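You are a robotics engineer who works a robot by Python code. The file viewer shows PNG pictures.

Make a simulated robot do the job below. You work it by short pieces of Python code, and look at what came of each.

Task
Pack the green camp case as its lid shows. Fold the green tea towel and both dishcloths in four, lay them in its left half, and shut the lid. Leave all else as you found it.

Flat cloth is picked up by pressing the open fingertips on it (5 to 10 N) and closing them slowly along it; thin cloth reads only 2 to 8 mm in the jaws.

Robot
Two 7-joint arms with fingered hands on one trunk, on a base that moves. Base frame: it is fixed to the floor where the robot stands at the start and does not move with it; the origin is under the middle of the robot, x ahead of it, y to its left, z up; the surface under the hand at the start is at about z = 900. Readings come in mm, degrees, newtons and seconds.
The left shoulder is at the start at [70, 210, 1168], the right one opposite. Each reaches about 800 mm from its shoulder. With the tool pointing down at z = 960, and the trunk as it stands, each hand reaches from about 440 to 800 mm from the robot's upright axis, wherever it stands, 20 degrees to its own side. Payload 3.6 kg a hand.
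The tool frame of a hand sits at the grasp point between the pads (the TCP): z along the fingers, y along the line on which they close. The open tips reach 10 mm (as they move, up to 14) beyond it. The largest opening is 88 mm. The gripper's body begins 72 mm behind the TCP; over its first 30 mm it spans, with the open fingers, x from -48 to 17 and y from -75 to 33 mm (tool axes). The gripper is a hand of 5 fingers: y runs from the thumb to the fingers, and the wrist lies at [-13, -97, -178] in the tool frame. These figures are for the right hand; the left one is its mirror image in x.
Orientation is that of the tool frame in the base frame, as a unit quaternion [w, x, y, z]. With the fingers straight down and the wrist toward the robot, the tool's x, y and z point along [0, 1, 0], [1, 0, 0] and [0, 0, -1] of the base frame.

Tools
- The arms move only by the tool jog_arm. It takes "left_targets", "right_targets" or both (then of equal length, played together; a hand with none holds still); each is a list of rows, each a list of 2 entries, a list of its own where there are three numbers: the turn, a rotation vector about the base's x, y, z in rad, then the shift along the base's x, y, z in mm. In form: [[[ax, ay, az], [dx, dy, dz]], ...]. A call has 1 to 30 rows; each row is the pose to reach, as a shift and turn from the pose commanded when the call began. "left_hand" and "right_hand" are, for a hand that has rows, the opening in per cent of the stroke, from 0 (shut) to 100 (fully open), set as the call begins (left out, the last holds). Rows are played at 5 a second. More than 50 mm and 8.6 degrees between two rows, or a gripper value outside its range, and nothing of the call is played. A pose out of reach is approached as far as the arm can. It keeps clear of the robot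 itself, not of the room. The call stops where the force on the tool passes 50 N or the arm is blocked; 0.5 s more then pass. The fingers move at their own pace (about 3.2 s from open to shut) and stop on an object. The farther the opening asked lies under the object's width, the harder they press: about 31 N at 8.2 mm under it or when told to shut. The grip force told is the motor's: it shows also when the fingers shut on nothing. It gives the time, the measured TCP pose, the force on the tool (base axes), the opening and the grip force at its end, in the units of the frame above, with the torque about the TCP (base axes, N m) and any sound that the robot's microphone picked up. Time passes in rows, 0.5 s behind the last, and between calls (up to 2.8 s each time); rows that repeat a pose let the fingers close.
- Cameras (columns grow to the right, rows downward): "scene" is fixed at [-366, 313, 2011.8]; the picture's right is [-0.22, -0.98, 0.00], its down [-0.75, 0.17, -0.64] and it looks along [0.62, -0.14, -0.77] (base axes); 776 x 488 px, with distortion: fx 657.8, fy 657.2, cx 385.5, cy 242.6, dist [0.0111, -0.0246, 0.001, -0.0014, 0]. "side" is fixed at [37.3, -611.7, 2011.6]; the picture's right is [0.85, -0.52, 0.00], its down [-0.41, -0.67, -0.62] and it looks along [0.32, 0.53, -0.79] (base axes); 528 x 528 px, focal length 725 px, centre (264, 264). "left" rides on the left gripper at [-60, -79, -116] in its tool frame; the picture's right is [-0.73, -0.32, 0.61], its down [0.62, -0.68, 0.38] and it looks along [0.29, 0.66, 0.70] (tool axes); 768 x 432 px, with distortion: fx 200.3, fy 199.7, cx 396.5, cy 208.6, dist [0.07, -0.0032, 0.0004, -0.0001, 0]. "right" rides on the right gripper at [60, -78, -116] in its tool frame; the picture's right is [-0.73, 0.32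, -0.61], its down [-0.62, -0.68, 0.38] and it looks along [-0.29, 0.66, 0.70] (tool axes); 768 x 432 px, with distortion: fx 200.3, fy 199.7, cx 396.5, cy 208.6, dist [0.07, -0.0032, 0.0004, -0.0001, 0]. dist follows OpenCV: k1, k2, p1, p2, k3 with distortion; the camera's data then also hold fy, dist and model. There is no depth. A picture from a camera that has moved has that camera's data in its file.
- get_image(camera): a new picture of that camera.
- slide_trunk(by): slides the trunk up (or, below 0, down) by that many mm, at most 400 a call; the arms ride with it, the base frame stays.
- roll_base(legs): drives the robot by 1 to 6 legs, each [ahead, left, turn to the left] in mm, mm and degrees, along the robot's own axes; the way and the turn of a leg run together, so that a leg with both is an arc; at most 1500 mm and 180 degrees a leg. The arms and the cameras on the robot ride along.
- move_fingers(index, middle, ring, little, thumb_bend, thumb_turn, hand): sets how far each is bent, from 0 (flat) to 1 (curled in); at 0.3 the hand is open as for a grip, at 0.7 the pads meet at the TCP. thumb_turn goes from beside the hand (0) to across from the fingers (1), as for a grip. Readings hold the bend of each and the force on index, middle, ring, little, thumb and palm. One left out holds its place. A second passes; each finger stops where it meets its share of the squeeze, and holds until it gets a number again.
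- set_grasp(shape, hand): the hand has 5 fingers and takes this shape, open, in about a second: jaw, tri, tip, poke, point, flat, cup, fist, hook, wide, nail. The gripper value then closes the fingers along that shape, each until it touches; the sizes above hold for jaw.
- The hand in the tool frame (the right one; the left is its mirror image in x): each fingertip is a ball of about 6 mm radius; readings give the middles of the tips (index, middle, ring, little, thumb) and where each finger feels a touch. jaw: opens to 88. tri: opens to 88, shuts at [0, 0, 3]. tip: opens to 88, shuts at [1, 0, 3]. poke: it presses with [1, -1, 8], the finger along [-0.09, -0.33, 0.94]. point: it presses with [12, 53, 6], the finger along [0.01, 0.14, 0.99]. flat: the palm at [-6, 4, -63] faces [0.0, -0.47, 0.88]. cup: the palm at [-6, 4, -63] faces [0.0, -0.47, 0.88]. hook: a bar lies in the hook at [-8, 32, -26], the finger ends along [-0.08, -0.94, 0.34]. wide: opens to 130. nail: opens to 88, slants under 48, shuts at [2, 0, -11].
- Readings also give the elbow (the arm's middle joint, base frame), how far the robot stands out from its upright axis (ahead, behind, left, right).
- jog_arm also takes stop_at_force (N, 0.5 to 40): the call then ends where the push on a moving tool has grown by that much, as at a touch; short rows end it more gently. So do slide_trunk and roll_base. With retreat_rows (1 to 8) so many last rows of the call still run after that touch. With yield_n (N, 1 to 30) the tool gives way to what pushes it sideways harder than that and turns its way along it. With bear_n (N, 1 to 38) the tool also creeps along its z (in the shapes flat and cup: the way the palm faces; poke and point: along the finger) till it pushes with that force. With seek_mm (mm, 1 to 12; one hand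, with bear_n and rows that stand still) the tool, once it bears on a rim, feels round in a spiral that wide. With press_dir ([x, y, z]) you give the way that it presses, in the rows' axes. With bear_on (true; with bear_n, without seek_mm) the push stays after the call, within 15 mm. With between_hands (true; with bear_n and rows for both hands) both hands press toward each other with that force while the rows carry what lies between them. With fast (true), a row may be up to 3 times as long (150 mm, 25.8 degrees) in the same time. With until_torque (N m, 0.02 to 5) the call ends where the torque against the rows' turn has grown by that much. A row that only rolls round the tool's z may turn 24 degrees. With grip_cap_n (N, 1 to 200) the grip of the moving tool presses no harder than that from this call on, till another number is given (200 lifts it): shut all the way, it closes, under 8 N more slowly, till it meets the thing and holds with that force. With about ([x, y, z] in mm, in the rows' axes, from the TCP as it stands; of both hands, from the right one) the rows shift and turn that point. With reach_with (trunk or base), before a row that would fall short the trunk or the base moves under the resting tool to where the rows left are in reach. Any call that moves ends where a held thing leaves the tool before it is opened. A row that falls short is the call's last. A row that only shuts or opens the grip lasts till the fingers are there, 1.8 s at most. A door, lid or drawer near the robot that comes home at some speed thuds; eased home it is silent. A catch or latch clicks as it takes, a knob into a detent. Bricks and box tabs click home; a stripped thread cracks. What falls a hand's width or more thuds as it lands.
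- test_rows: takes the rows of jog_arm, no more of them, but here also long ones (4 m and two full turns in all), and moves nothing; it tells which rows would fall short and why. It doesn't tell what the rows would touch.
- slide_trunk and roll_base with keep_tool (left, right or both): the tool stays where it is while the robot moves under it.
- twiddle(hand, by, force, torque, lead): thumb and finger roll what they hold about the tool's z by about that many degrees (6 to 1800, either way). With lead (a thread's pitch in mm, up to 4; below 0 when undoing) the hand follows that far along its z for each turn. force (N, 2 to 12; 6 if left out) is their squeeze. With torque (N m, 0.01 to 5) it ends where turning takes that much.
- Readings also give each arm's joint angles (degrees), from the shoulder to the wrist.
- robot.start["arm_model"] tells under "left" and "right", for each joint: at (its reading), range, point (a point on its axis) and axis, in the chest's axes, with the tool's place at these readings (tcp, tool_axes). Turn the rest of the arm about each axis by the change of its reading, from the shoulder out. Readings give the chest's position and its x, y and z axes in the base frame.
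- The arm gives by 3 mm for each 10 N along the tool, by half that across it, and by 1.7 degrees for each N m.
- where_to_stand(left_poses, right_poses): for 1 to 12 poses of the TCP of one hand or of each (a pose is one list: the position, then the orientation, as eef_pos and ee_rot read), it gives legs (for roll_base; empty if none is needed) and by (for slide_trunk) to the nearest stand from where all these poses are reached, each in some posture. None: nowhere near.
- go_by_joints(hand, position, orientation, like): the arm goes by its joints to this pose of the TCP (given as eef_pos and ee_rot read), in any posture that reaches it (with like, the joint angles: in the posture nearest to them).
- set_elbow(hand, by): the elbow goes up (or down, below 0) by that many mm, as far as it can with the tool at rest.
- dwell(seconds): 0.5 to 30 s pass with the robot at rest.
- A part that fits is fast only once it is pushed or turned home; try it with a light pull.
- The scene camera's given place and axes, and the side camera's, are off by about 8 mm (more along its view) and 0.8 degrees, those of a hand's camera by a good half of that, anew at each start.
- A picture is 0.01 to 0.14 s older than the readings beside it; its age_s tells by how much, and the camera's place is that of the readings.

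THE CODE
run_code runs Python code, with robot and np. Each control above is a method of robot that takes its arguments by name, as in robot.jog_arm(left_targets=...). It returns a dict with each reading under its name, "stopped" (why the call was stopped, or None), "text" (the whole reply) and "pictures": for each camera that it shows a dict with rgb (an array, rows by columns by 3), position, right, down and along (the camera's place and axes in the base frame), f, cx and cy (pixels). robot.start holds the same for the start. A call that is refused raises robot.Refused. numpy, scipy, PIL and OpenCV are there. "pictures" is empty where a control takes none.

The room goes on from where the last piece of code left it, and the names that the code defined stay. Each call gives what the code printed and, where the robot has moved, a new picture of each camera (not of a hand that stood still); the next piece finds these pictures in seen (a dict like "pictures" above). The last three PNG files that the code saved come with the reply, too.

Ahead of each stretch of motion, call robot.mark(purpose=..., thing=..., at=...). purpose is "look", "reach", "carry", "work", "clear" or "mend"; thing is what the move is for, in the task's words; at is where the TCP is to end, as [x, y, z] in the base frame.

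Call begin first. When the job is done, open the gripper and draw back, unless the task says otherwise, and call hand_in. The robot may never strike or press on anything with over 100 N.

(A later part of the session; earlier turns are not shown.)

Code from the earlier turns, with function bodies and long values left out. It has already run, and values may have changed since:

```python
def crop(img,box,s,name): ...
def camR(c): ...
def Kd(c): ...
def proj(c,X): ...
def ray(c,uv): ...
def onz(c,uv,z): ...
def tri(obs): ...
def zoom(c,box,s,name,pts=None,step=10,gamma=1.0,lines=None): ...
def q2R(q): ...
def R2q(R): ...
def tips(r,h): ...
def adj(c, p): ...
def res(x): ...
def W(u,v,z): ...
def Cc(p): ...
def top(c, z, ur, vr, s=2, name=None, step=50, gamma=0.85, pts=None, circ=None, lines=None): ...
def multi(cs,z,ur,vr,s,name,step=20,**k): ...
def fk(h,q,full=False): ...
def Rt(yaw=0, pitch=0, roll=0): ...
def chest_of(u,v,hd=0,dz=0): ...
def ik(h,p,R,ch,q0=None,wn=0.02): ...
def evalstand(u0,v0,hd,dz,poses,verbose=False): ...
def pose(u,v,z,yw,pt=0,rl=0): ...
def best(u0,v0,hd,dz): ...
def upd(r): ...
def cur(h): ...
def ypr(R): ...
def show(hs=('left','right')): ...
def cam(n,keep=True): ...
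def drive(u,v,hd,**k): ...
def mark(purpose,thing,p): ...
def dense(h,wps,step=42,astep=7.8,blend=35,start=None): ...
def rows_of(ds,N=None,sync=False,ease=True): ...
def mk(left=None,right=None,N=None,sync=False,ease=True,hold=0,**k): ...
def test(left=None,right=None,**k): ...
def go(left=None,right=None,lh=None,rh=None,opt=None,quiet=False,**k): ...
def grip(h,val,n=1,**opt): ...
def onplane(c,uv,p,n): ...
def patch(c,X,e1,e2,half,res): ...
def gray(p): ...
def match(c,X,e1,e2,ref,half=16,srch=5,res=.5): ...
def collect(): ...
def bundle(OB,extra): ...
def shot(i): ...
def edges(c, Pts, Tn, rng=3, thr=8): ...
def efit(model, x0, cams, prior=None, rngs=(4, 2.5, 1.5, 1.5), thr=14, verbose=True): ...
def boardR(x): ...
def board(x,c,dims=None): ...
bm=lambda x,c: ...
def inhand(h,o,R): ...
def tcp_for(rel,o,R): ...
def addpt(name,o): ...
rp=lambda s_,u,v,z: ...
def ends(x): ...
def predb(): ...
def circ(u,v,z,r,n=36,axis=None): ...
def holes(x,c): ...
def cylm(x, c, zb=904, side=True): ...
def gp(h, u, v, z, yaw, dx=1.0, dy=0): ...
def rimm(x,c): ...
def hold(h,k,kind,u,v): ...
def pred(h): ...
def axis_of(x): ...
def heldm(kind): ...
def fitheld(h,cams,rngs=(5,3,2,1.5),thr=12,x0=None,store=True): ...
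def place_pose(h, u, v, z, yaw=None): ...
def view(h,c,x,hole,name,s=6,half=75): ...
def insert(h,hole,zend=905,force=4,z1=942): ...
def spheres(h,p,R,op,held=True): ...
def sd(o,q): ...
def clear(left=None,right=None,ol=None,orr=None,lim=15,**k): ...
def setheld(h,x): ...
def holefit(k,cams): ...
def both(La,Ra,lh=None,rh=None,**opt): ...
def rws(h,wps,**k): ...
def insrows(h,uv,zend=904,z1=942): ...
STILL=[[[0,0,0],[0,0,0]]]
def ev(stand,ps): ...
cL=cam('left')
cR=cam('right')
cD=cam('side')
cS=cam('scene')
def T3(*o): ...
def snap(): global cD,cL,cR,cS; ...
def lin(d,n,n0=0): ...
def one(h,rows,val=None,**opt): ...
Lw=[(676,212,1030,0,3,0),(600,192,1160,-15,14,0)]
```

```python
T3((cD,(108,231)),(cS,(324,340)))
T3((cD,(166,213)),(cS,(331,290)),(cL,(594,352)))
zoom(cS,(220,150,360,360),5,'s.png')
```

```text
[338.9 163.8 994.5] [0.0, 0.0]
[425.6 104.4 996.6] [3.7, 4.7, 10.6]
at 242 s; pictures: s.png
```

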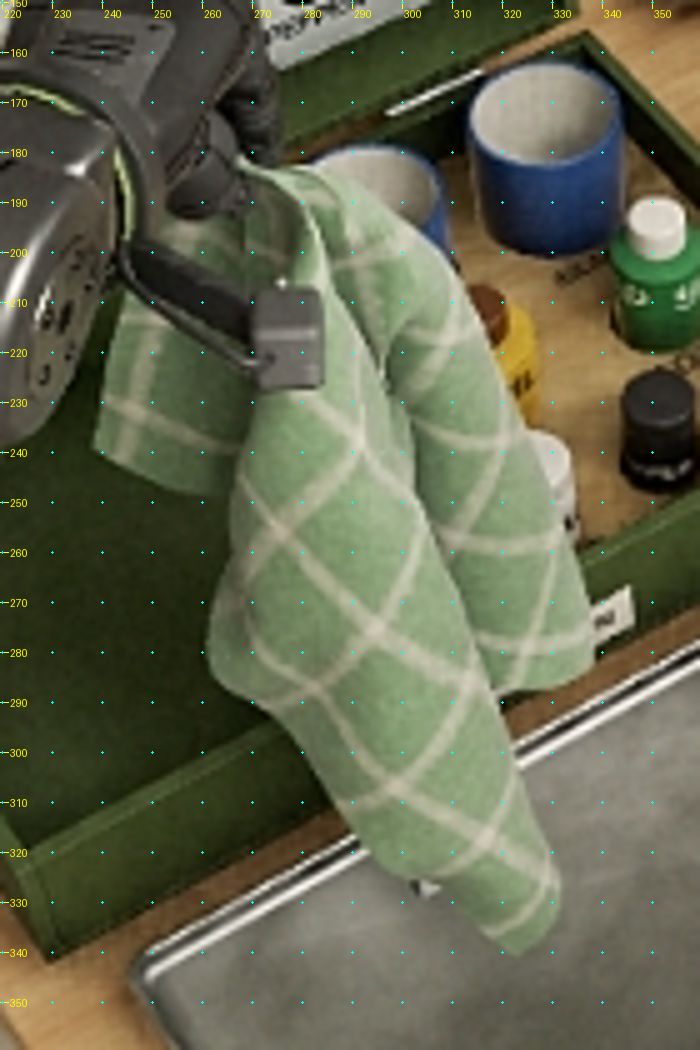

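```python
mark('mend','green tea towel',(394,-215,1315))
drive(-73,-388,0); show()
```

```text
t 245.0 stopped None base [ -75.4 -374.7] 0.3 chest z 1253.2 []
  left [ 392.5 -192.6 1314.6] [-43.9  25.2  -0.2] F [ 0.  -1.5 -1.1] T [0.09, -0.09, 0.13] open 0.0 grip 20.1 ff [0.0, 0.1, 0.0, 0.0, 0.1, 0.0] q [112.0, 72.0, -77.0, 120.0, 103.0, -53.0, 11.0] elb [ 104.  119. 1304.]
  right [ 401.3 -617.  1080.2] [8.5 2.2 0.1] F [-0.3 -0.2  0.3] T [0.01, -0.04, 0.02] open 52.3 grip 0.0 ff [0.0, 0.0, 0.1, 0.1, 0.0, 0.0] q [96.0, 74.0, -96.0, 130.0, 60.0, -63.0, 55.0] elb [ 109. -872. 1262.]
at 245 s; pictures: scene, right, left, side
```

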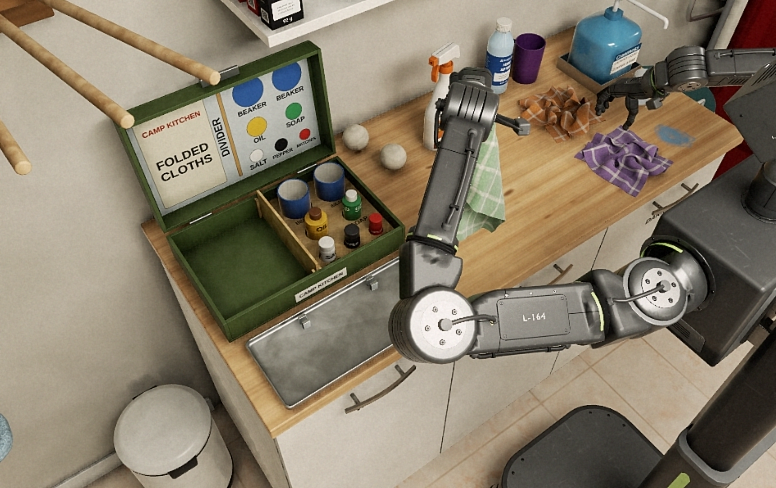

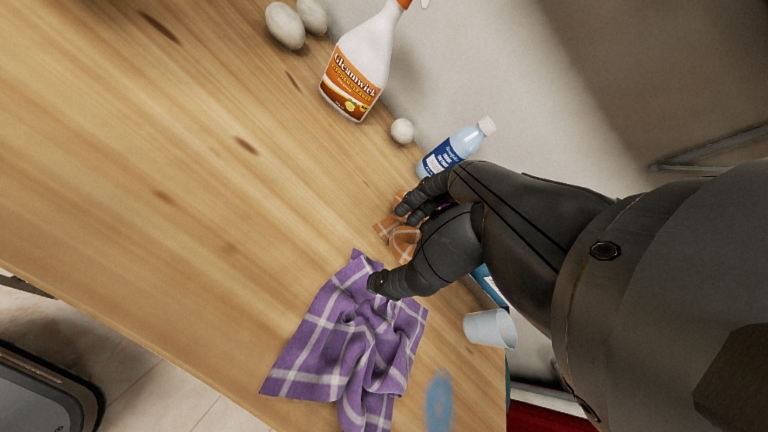

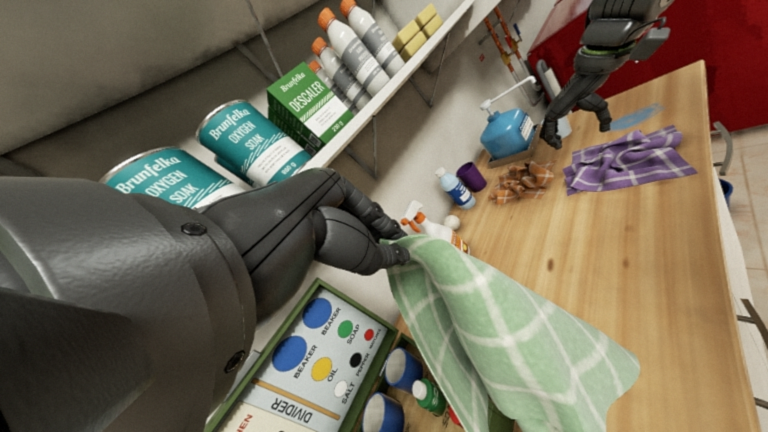

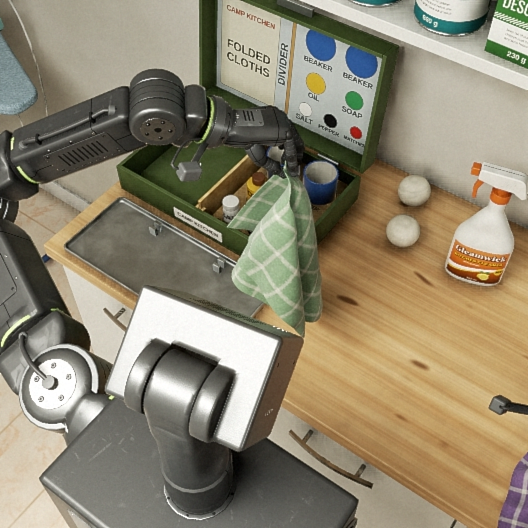

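```python
snap()
zoom(cD,(220,130,420,380),4,'d.png',gamma=0.9)
zoom(cS,(380,40,560,280),4,'s.png',gamma=0.9)
zoom(cR,(0,0,500,300),3,'r.png',gamma=0.9)
```

```text
at 248 s; pictures: d.png, s.png, r.png
```

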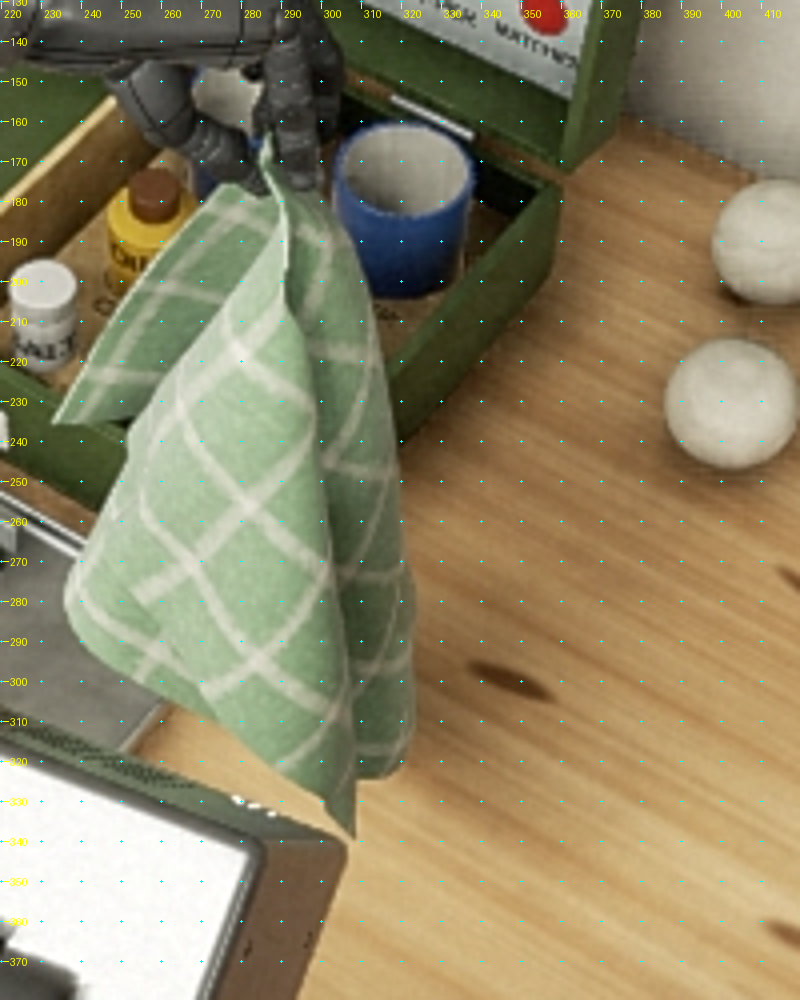

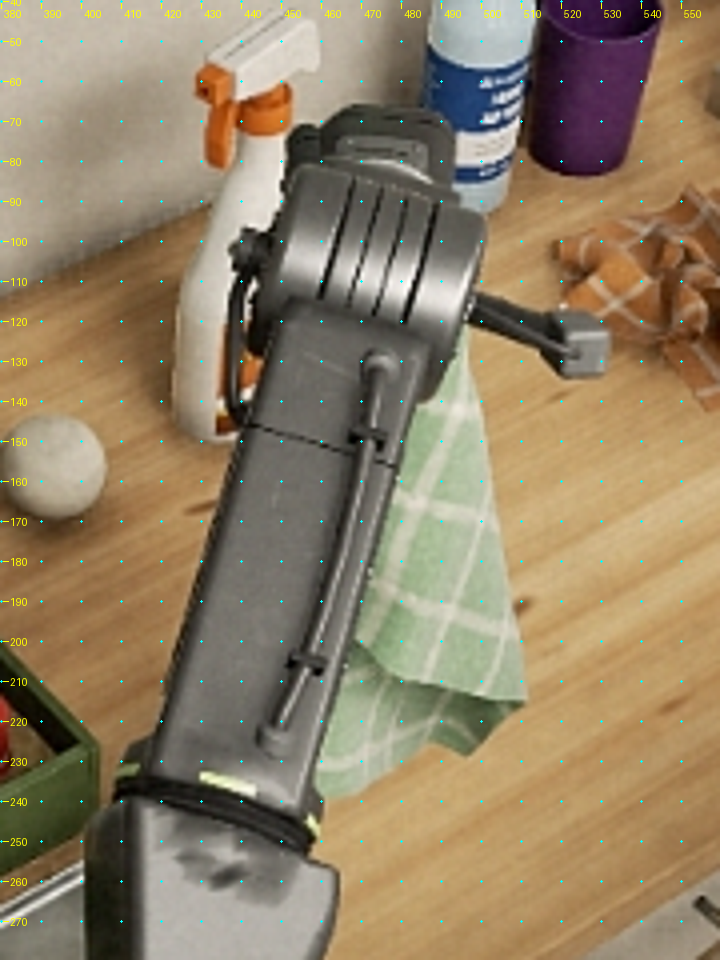

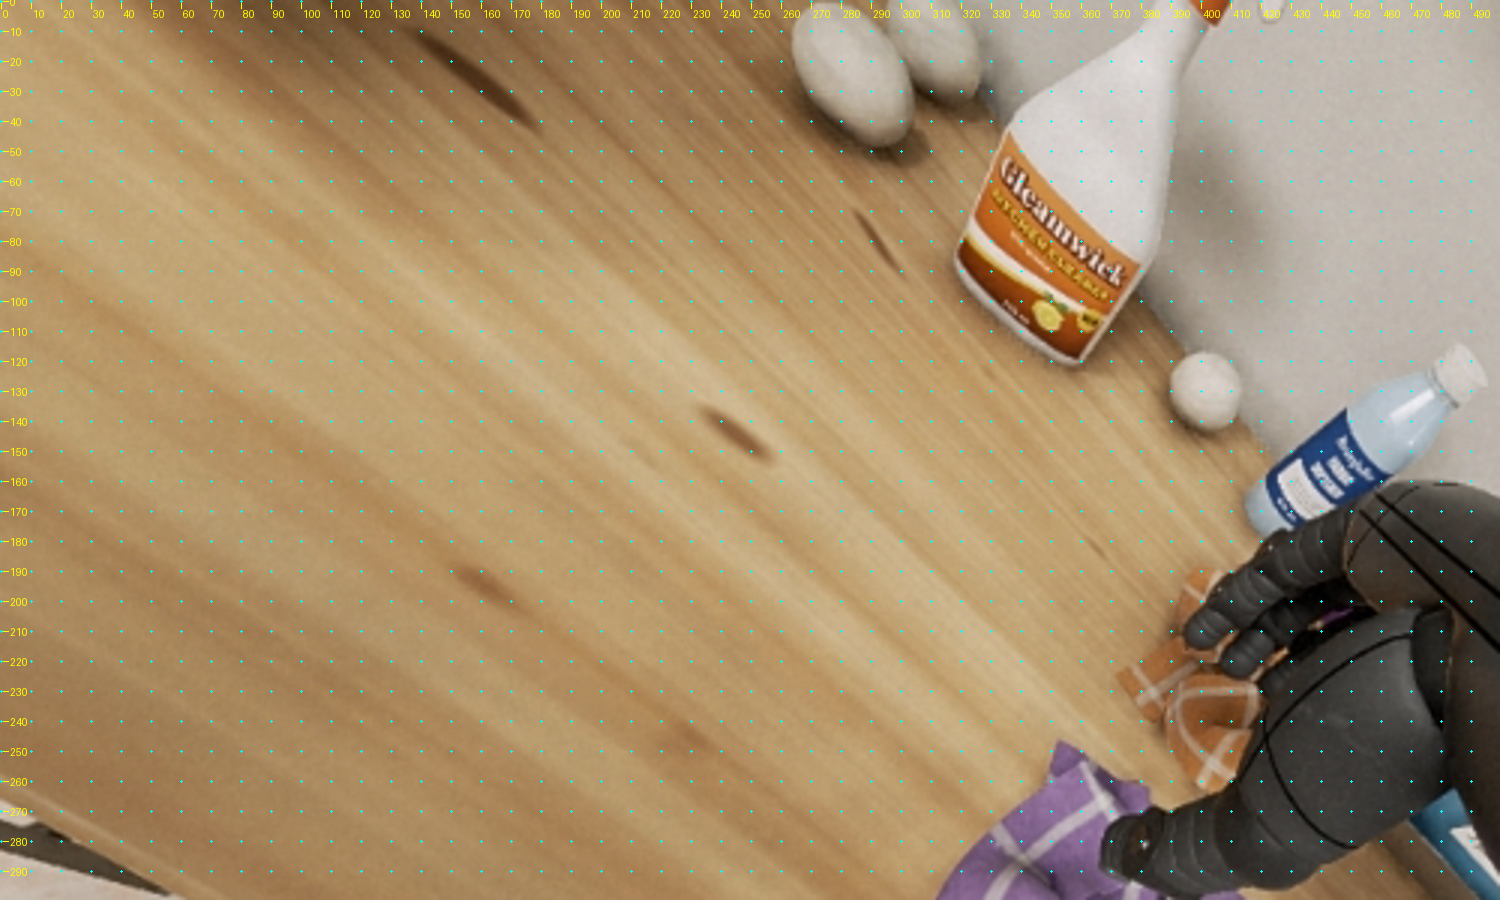

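```python
Lw=[(500,-250,1300,-45,22,0),(560,-275,1270,-45,20,0),(552,-285,1215,-45,18,0),(455,-395,1085,-45,14,0),(365,-495,945,-45,10,0)]
Rw=[(420,-700,1100,8,2,0)]
clear(Lw,Rw,ol=0,step=25)
```

```text
27 rows; hands apart 202 {}
every row is in reach
at 251 s; pictures: scene, side
```

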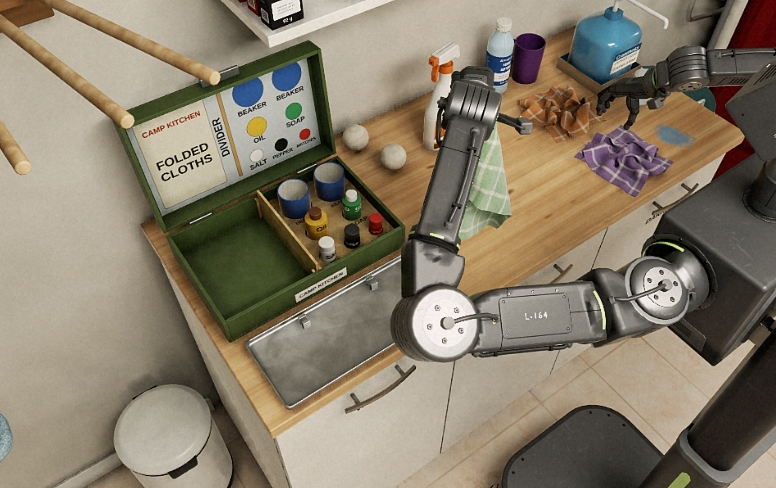

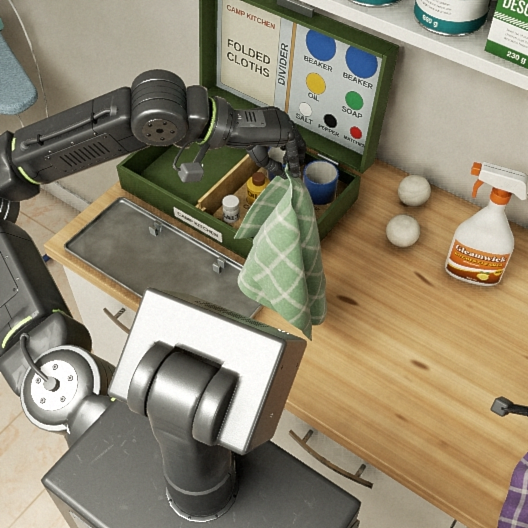

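```python
mark('mend','green tea towel',(365,-495,945))
go(left=Lw,right=Rw,step=25)
snap()
multi([cS,cD],905,(280,700),(-640,-100),1.6,'m1.png',50)
multi([cL,cR],905,(280,700),(-640,-100),1.6,'m2.png',50)
```

```text
t 257.9 stopped None base [ -75.4 -375. ] 0.3 chest z 1253.0 []
  left [ 364.9 -498.1  945.7] [-45.   10.1   0.2] F [-0.  -0.3  0.1] T [0.06, -0.01, 0.02] open 0.0 grip 20.1 ff [0.0, 0.0, 0.0, 0.1, 0.0, 0.0] q [73.0, 15.0, -100.0, 108.0, 26.0, -56.0, 68.0] elb [ 284. -111. 1158.]
  right [ 419.7 -703.6 1099.1] [8.1 2.1 0.4] F [-0.4  0.1  0. ] T [-0.02, -0.01, -0.02] open 52.3 grip 0.1 ff [0.0, 0.0, 0.0, 0.0, 0.0, 0.0] q [97.0, 82.0, -93.0, 120.0, 71.0, -59.0, 35.0] elb [  68. -885. 1260.]
at 258 s; pictures: scene, right, left, side, m1.png, m2.png
```

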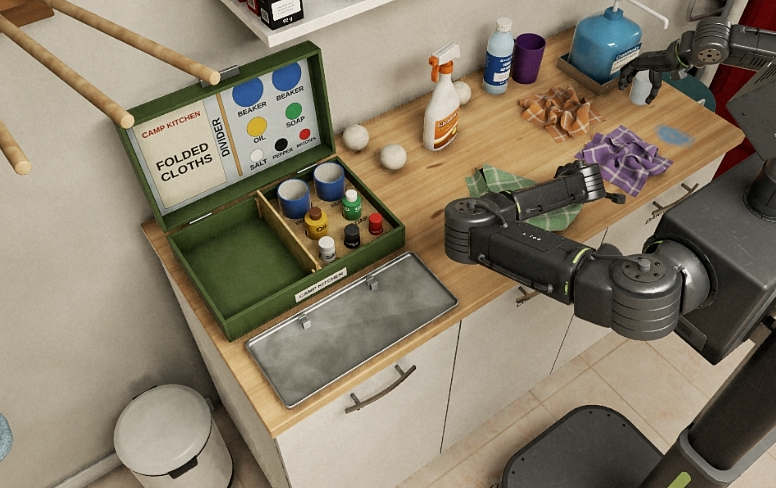

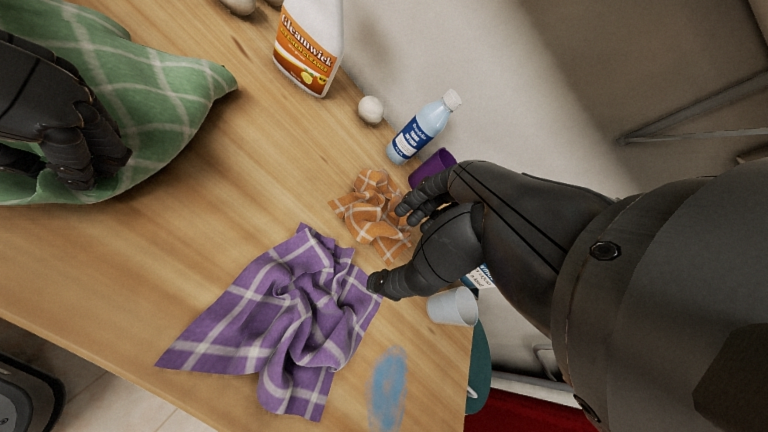

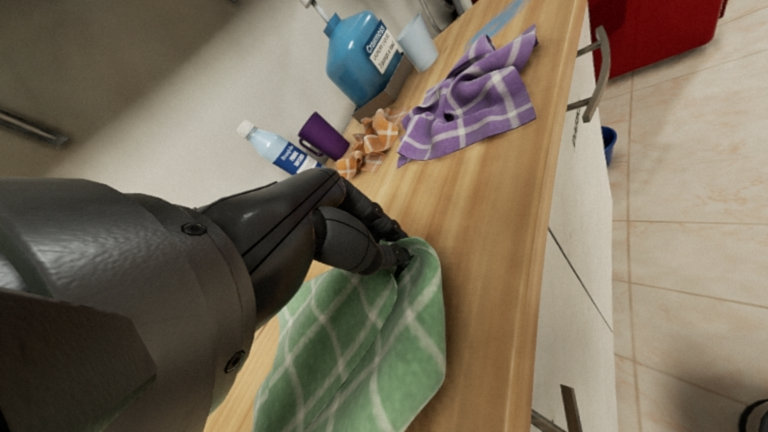

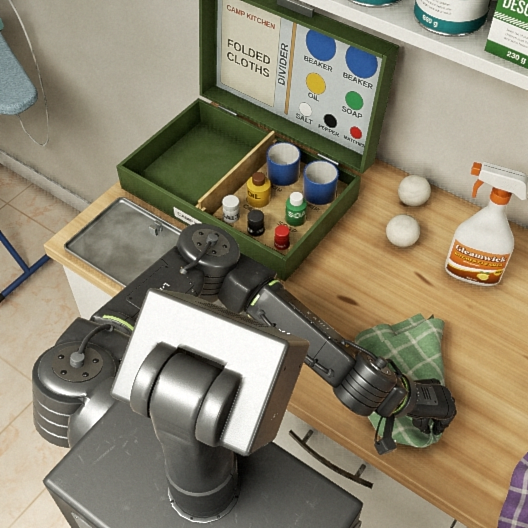

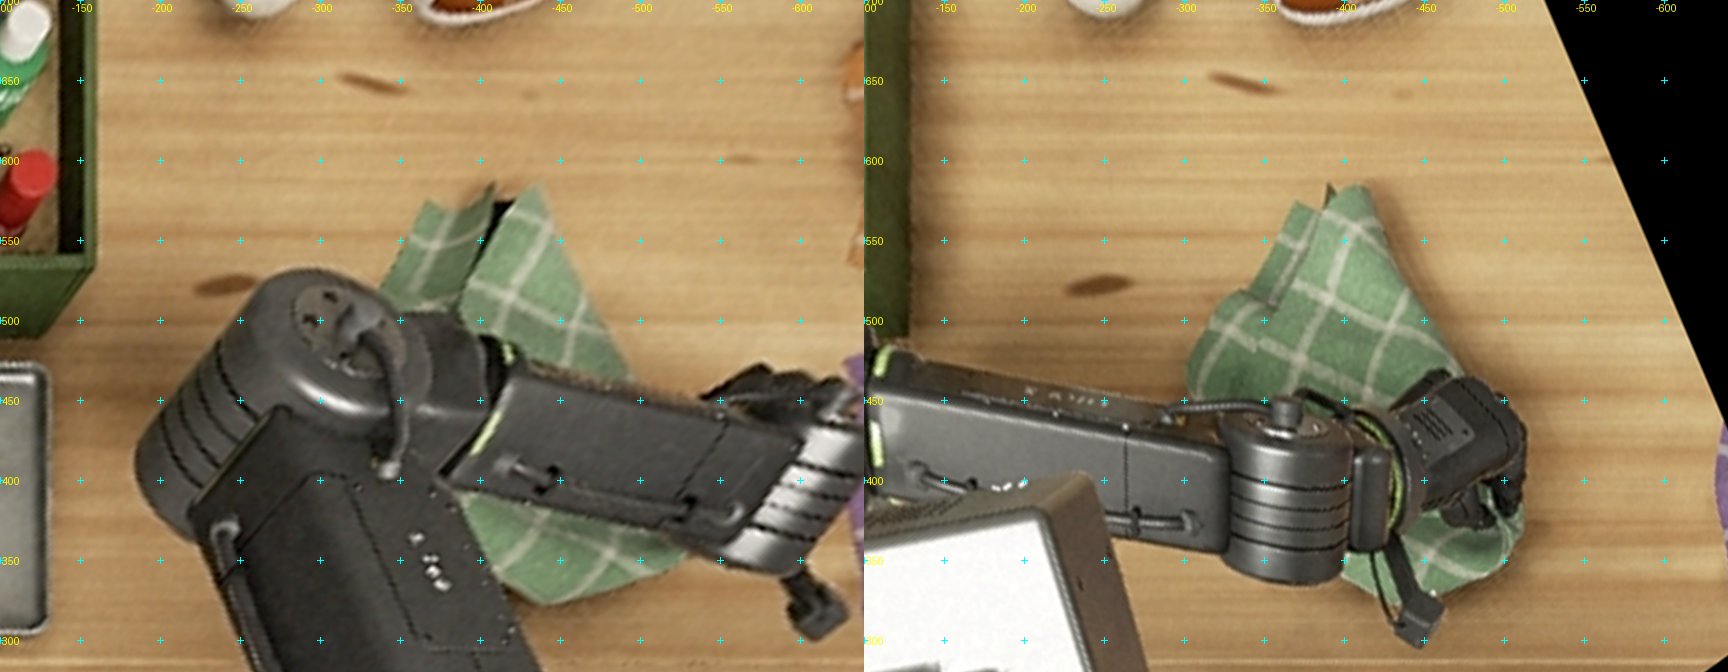

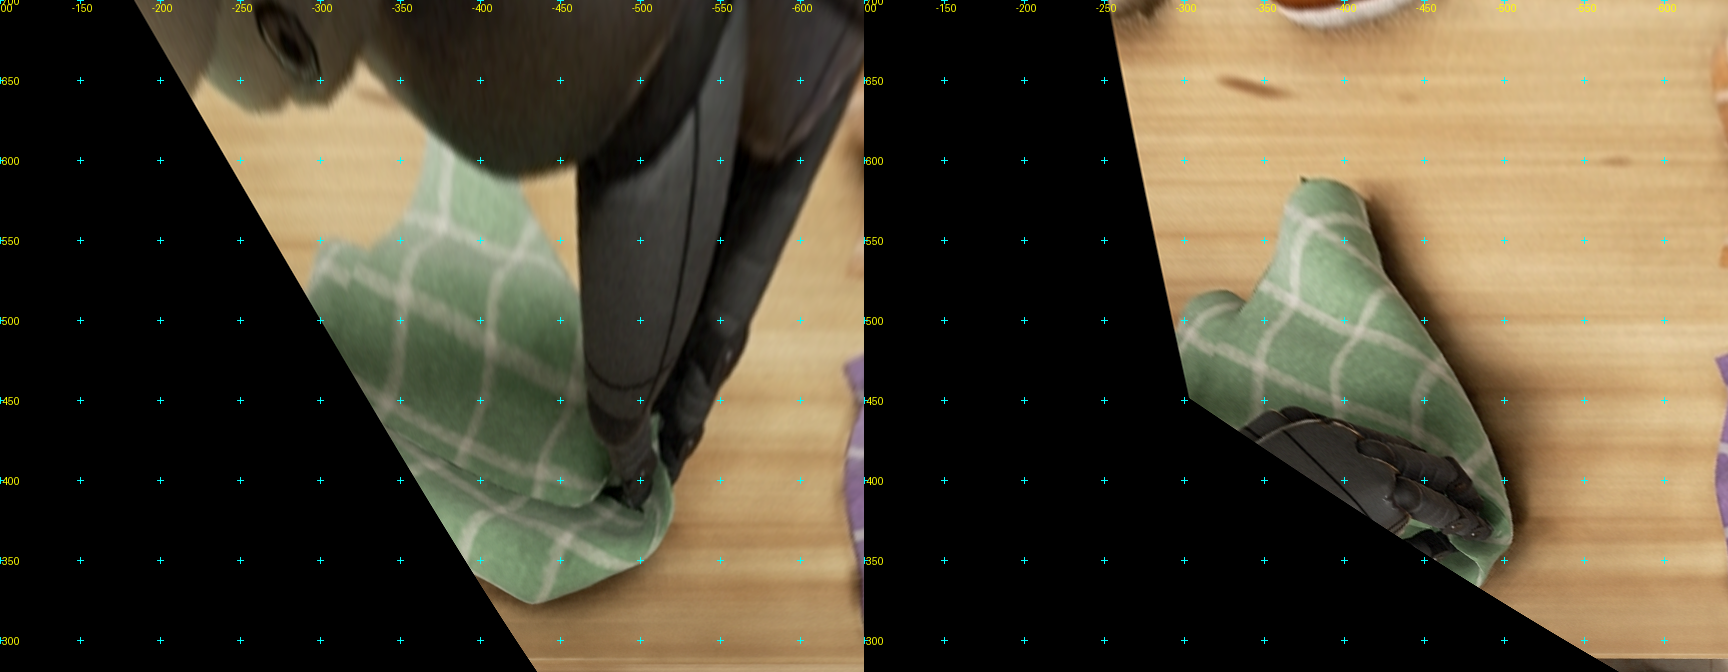

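```python
mark('clear','green tea towel',(400,-150,1120))
one('left',STILL*3,50)
go(left=[(365,-490,1010,-45,10,0),(380,-330,1090,-35,8,0),(420,-170,1120,-20,6,0)],step=40)
snap()
multi([cS,cD],905,(280,660),(-580,-200),2.2,'m1.png',50)
multi([cL,cR],905,(280,660),(-580,-200),2.2,'m2.png',50)
```

```text
t 259.4 stopped None base [ -75.4 -375. ] 0.3 chest z 1253.0 []
  left [ 364.9 -498.   945.7] [-45.   10.    0.2] F [-0.  -0.3 -0.7] T [0.0, -0.04, 0.02] open 43.3 grip 0.1 ff [0.0, 0.1, 0.0, 0.0, 0.0, 0.0] q [73.0, 15.0, -100.0, 108.0, 26.0, -56.0, 68.0] elb [ 284. -111. 1158.]
  right [ 419.7 -703.6 1099.1] [8.1 2.1 0.4] F [-0.4  0.2 -0.2] T [-0.02, -0.02, -0.02] open 52.3 grip 0.1 ff [0.0, 0.1, 0.1, 0.0, 0.0, 0.1] q [97.0, 82.0, -93.0, 120.0, 71.0, -59.0, 35.0] elb [  68. -885. 1260.]
t 262.9 stopped None base [ -75.4 -375. ] 0.3 chest z 1252.6 []
  left [ 419.8 -169.1 1119.8] [-20.2   6.   -0.1] F [-0.3 -0.7 -0.3] T [0.08, -0.08, 0.07] open 43.3 grip 0.1 ff [0.0, 0.0, 0.0, 0.0, 0.0, 0.0] q [97.0, 69.0, -90.0, 126.0, 67.0, -60.0, 44.0] elb [ 132.  111. 1268.]
at 263 s; pictures: scene, left, side, m1.png, m2.png
```

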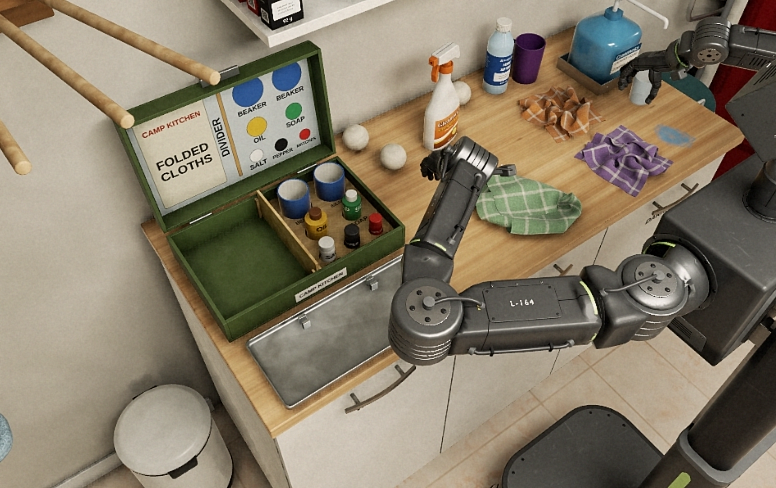

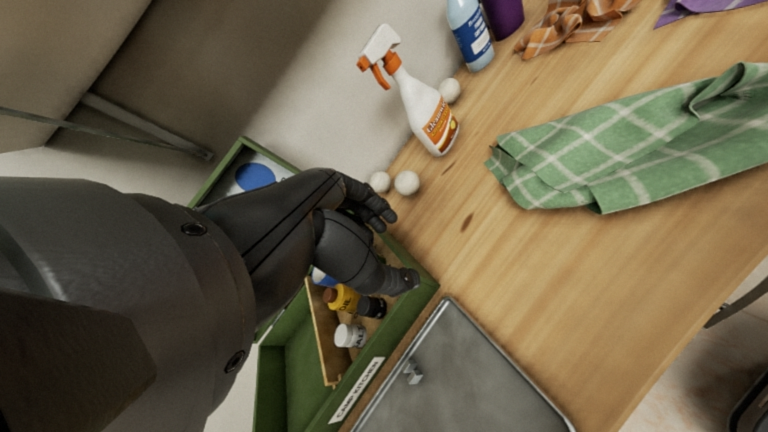

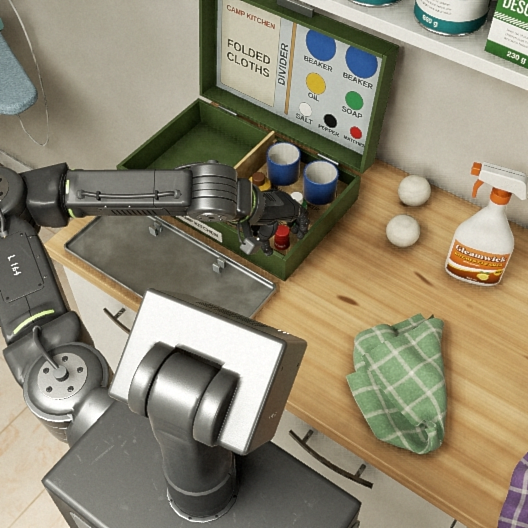

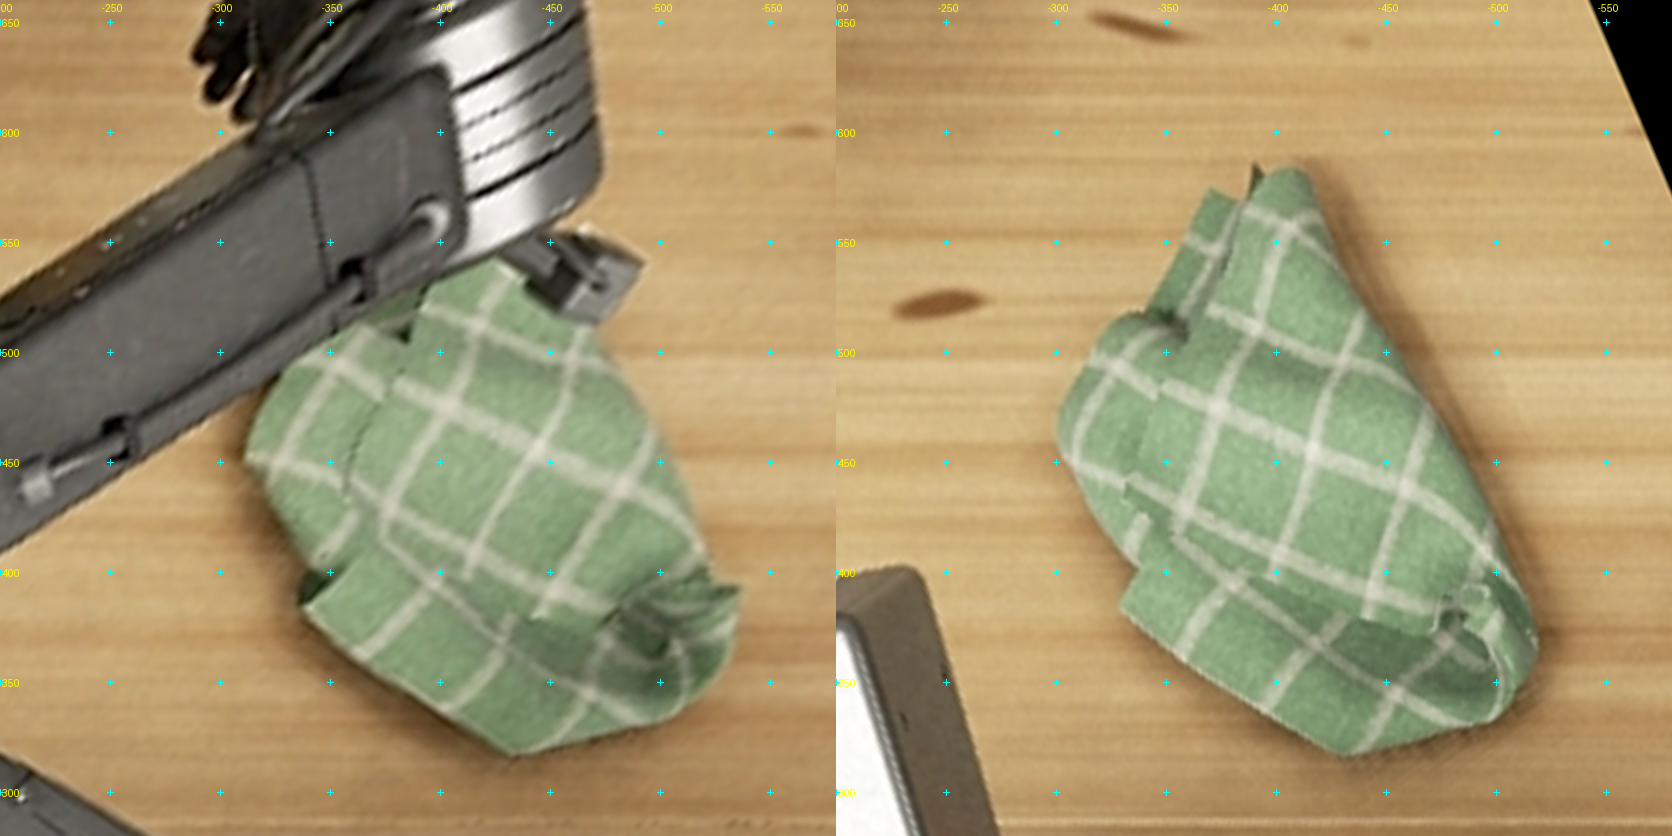

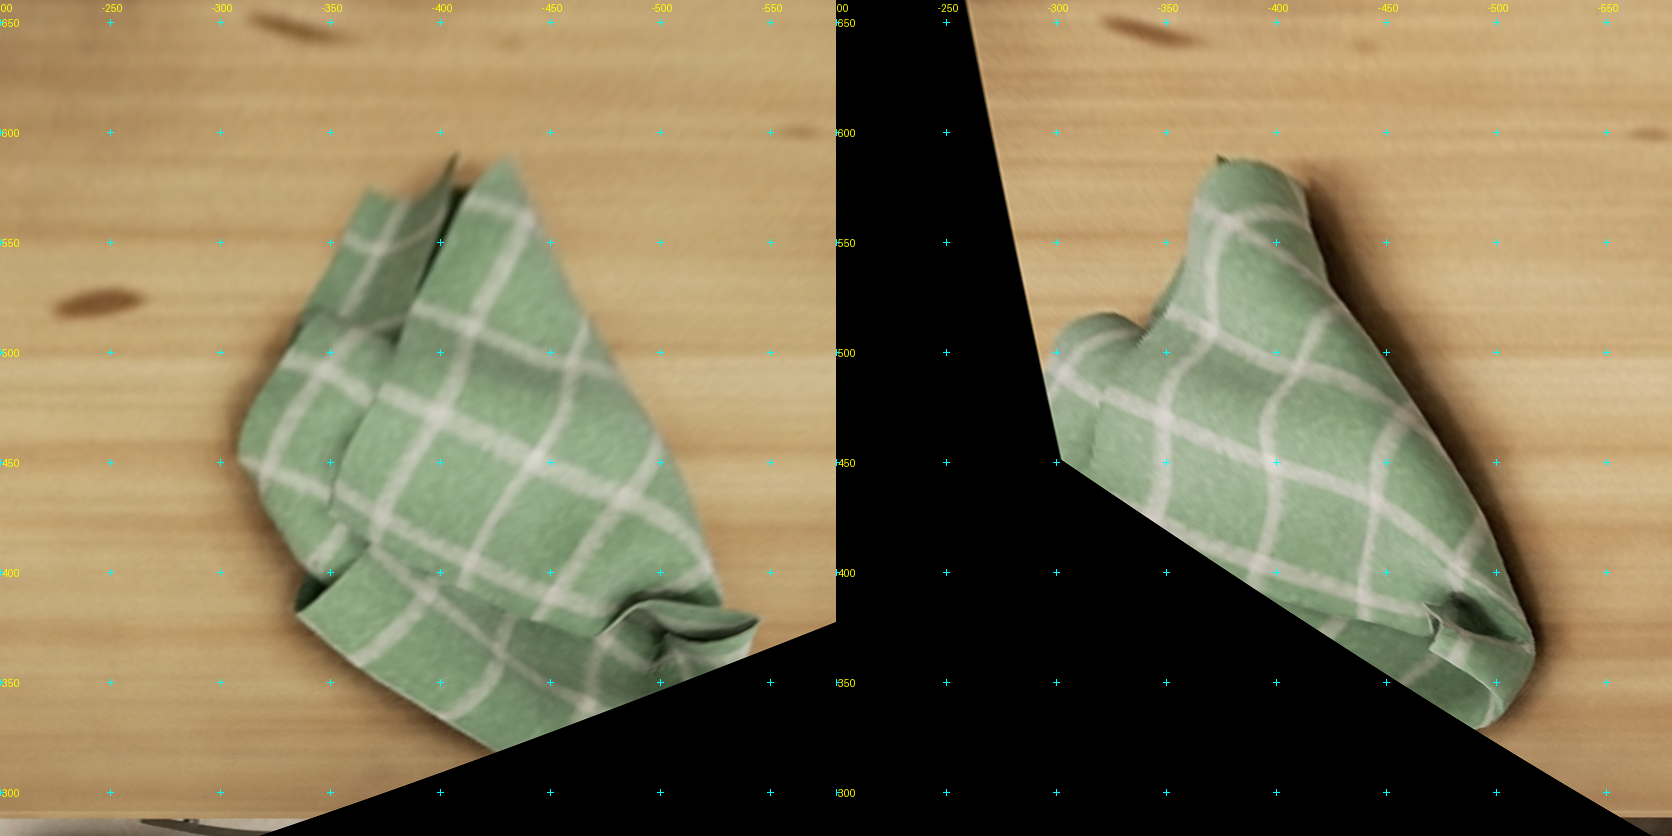

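```python
zoom(cL,(470,60,720,230),6,'l.png',gamma=0.9)
zoom(cD,(335,300,460,465),7,'d.png',gamma=0.9)
zoom(cS,(465,160,595,245),10,'s.png',gamma=0.9)
```

```text
at 263 s; pictures: l.png, d.png, s.png
```

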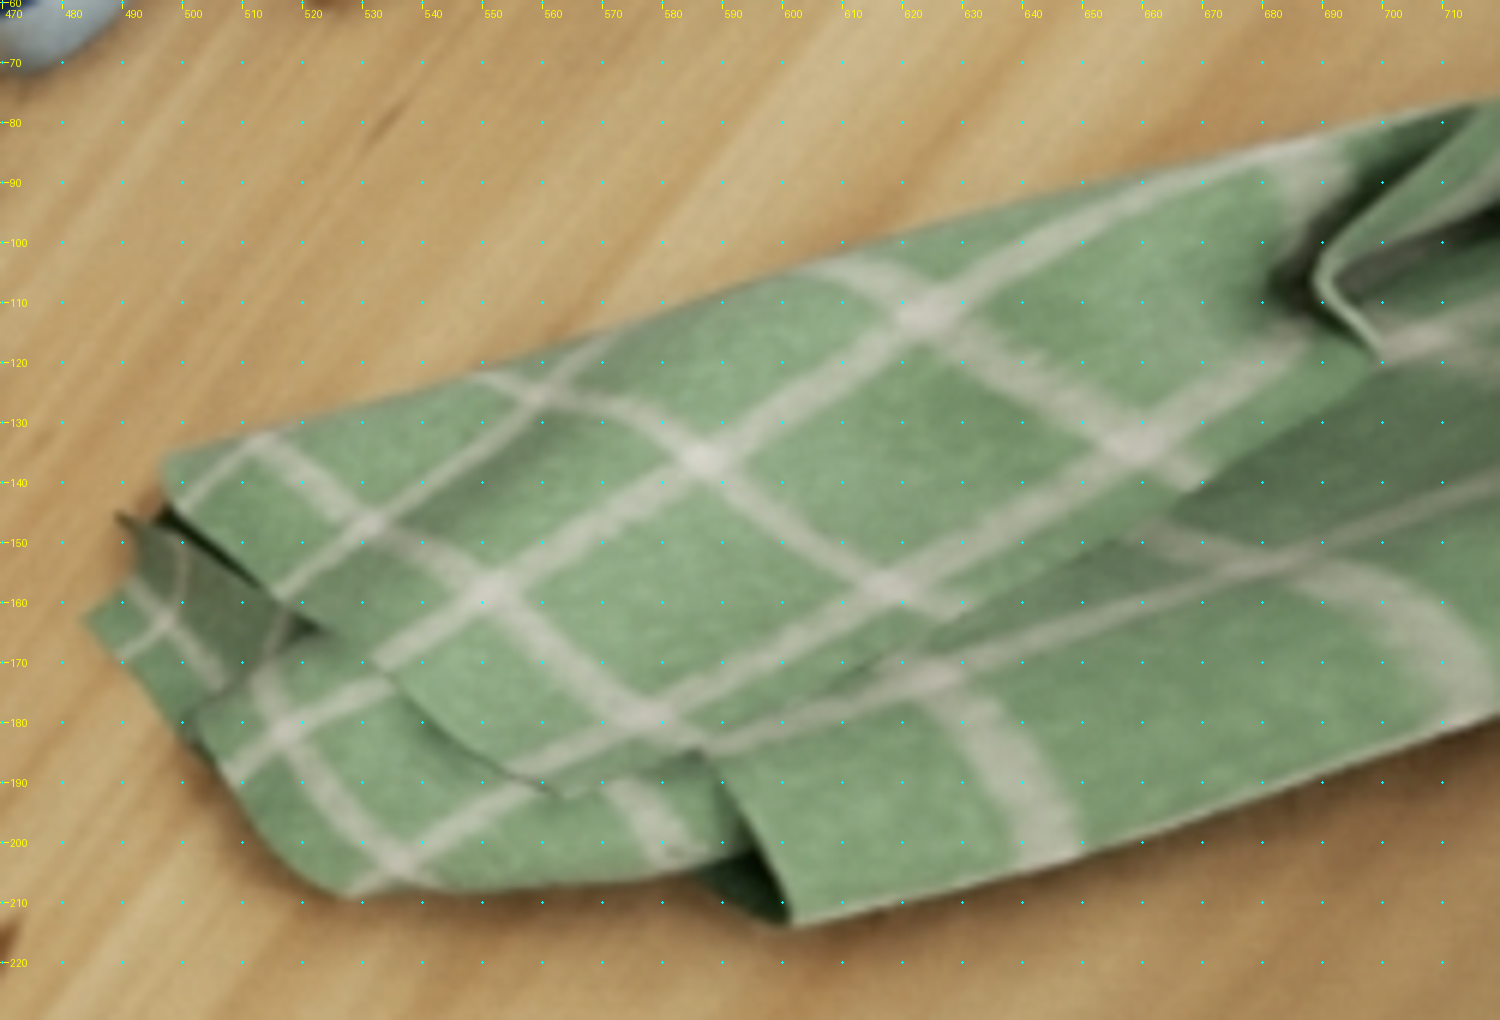

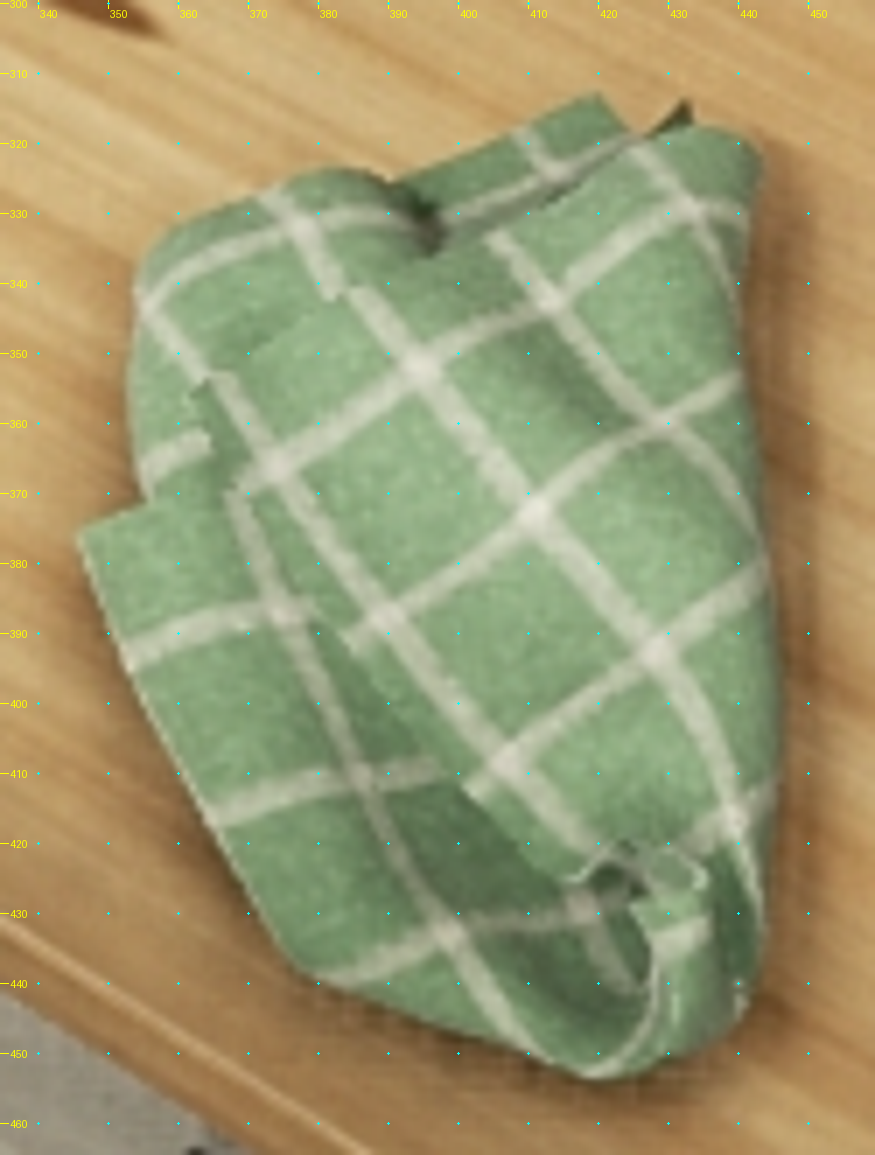

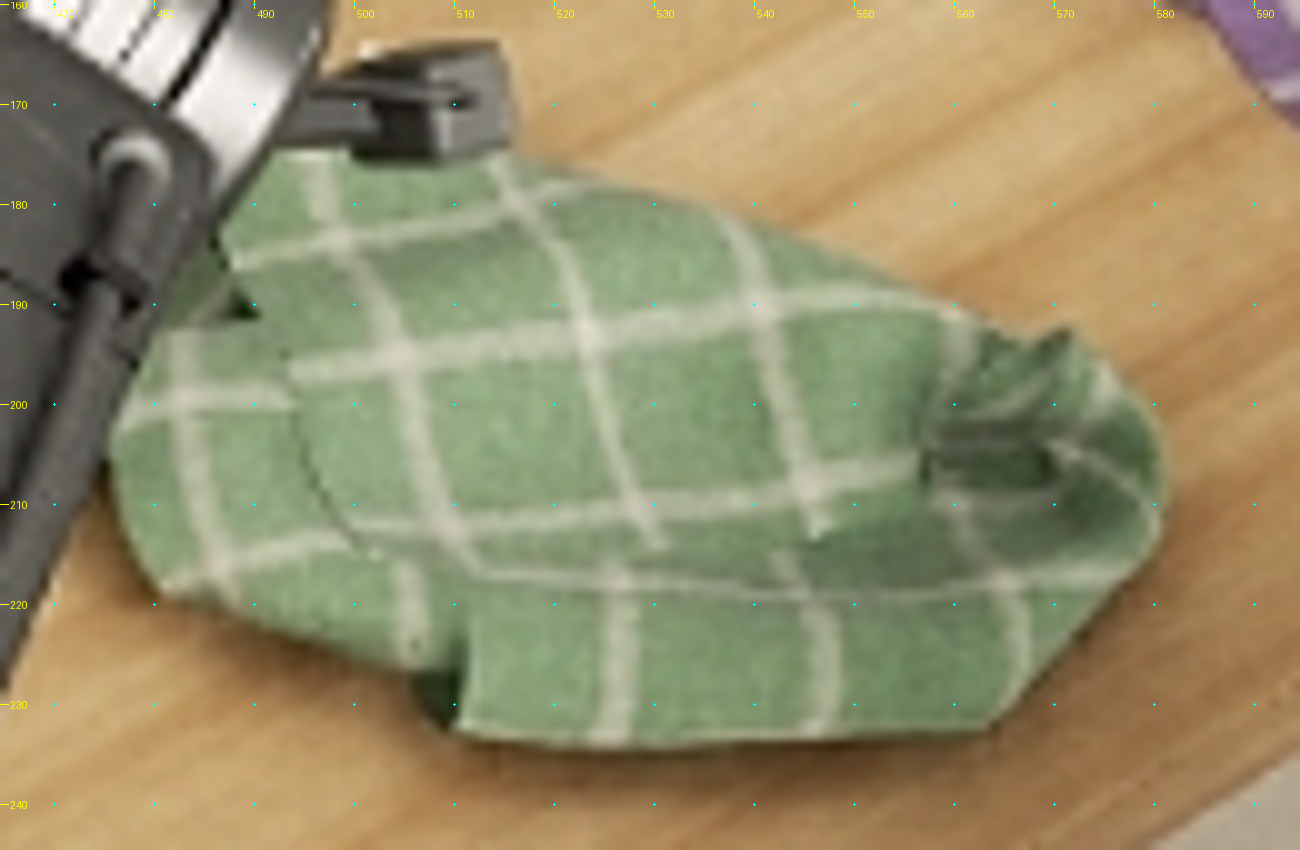

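```python
T3((cL,(483,163)),(cD,(420,313)))
T3((cL,(497,163)),(cD,(413.5,324)))
T3((cL,(489,145)),(cD,(432.5,314)))
T3((cL,(562,192)),(cD,(362,355)),(cS,(501,215)))
T3((cL,(513,133)),(cD,(432,329)))
T3((cL,(517,181)),(cD,(377,332)),(cS,(483,199.5)))
multi([cL,cD],903,(490,610),(-440,-310),6,'m1.png',10)
```

```text
[ 578.8 -369.1  898.7] [0.1, 0.1]
[ 546.5 -372.2  905.1] [0.2, 0.2]
[ 570.8 -393.4  926.4] [0.2, 0.2]
[ 418.9 -336.4  932.7] [0.1, 0.7, 0.5]
[ 529.5 -410.4  944. ] [0.1, 0.1]
[ 475.3 -333.9  934. ] [0.5, 0.3, 0.1]
at 263 s; pictures: m1.png
```

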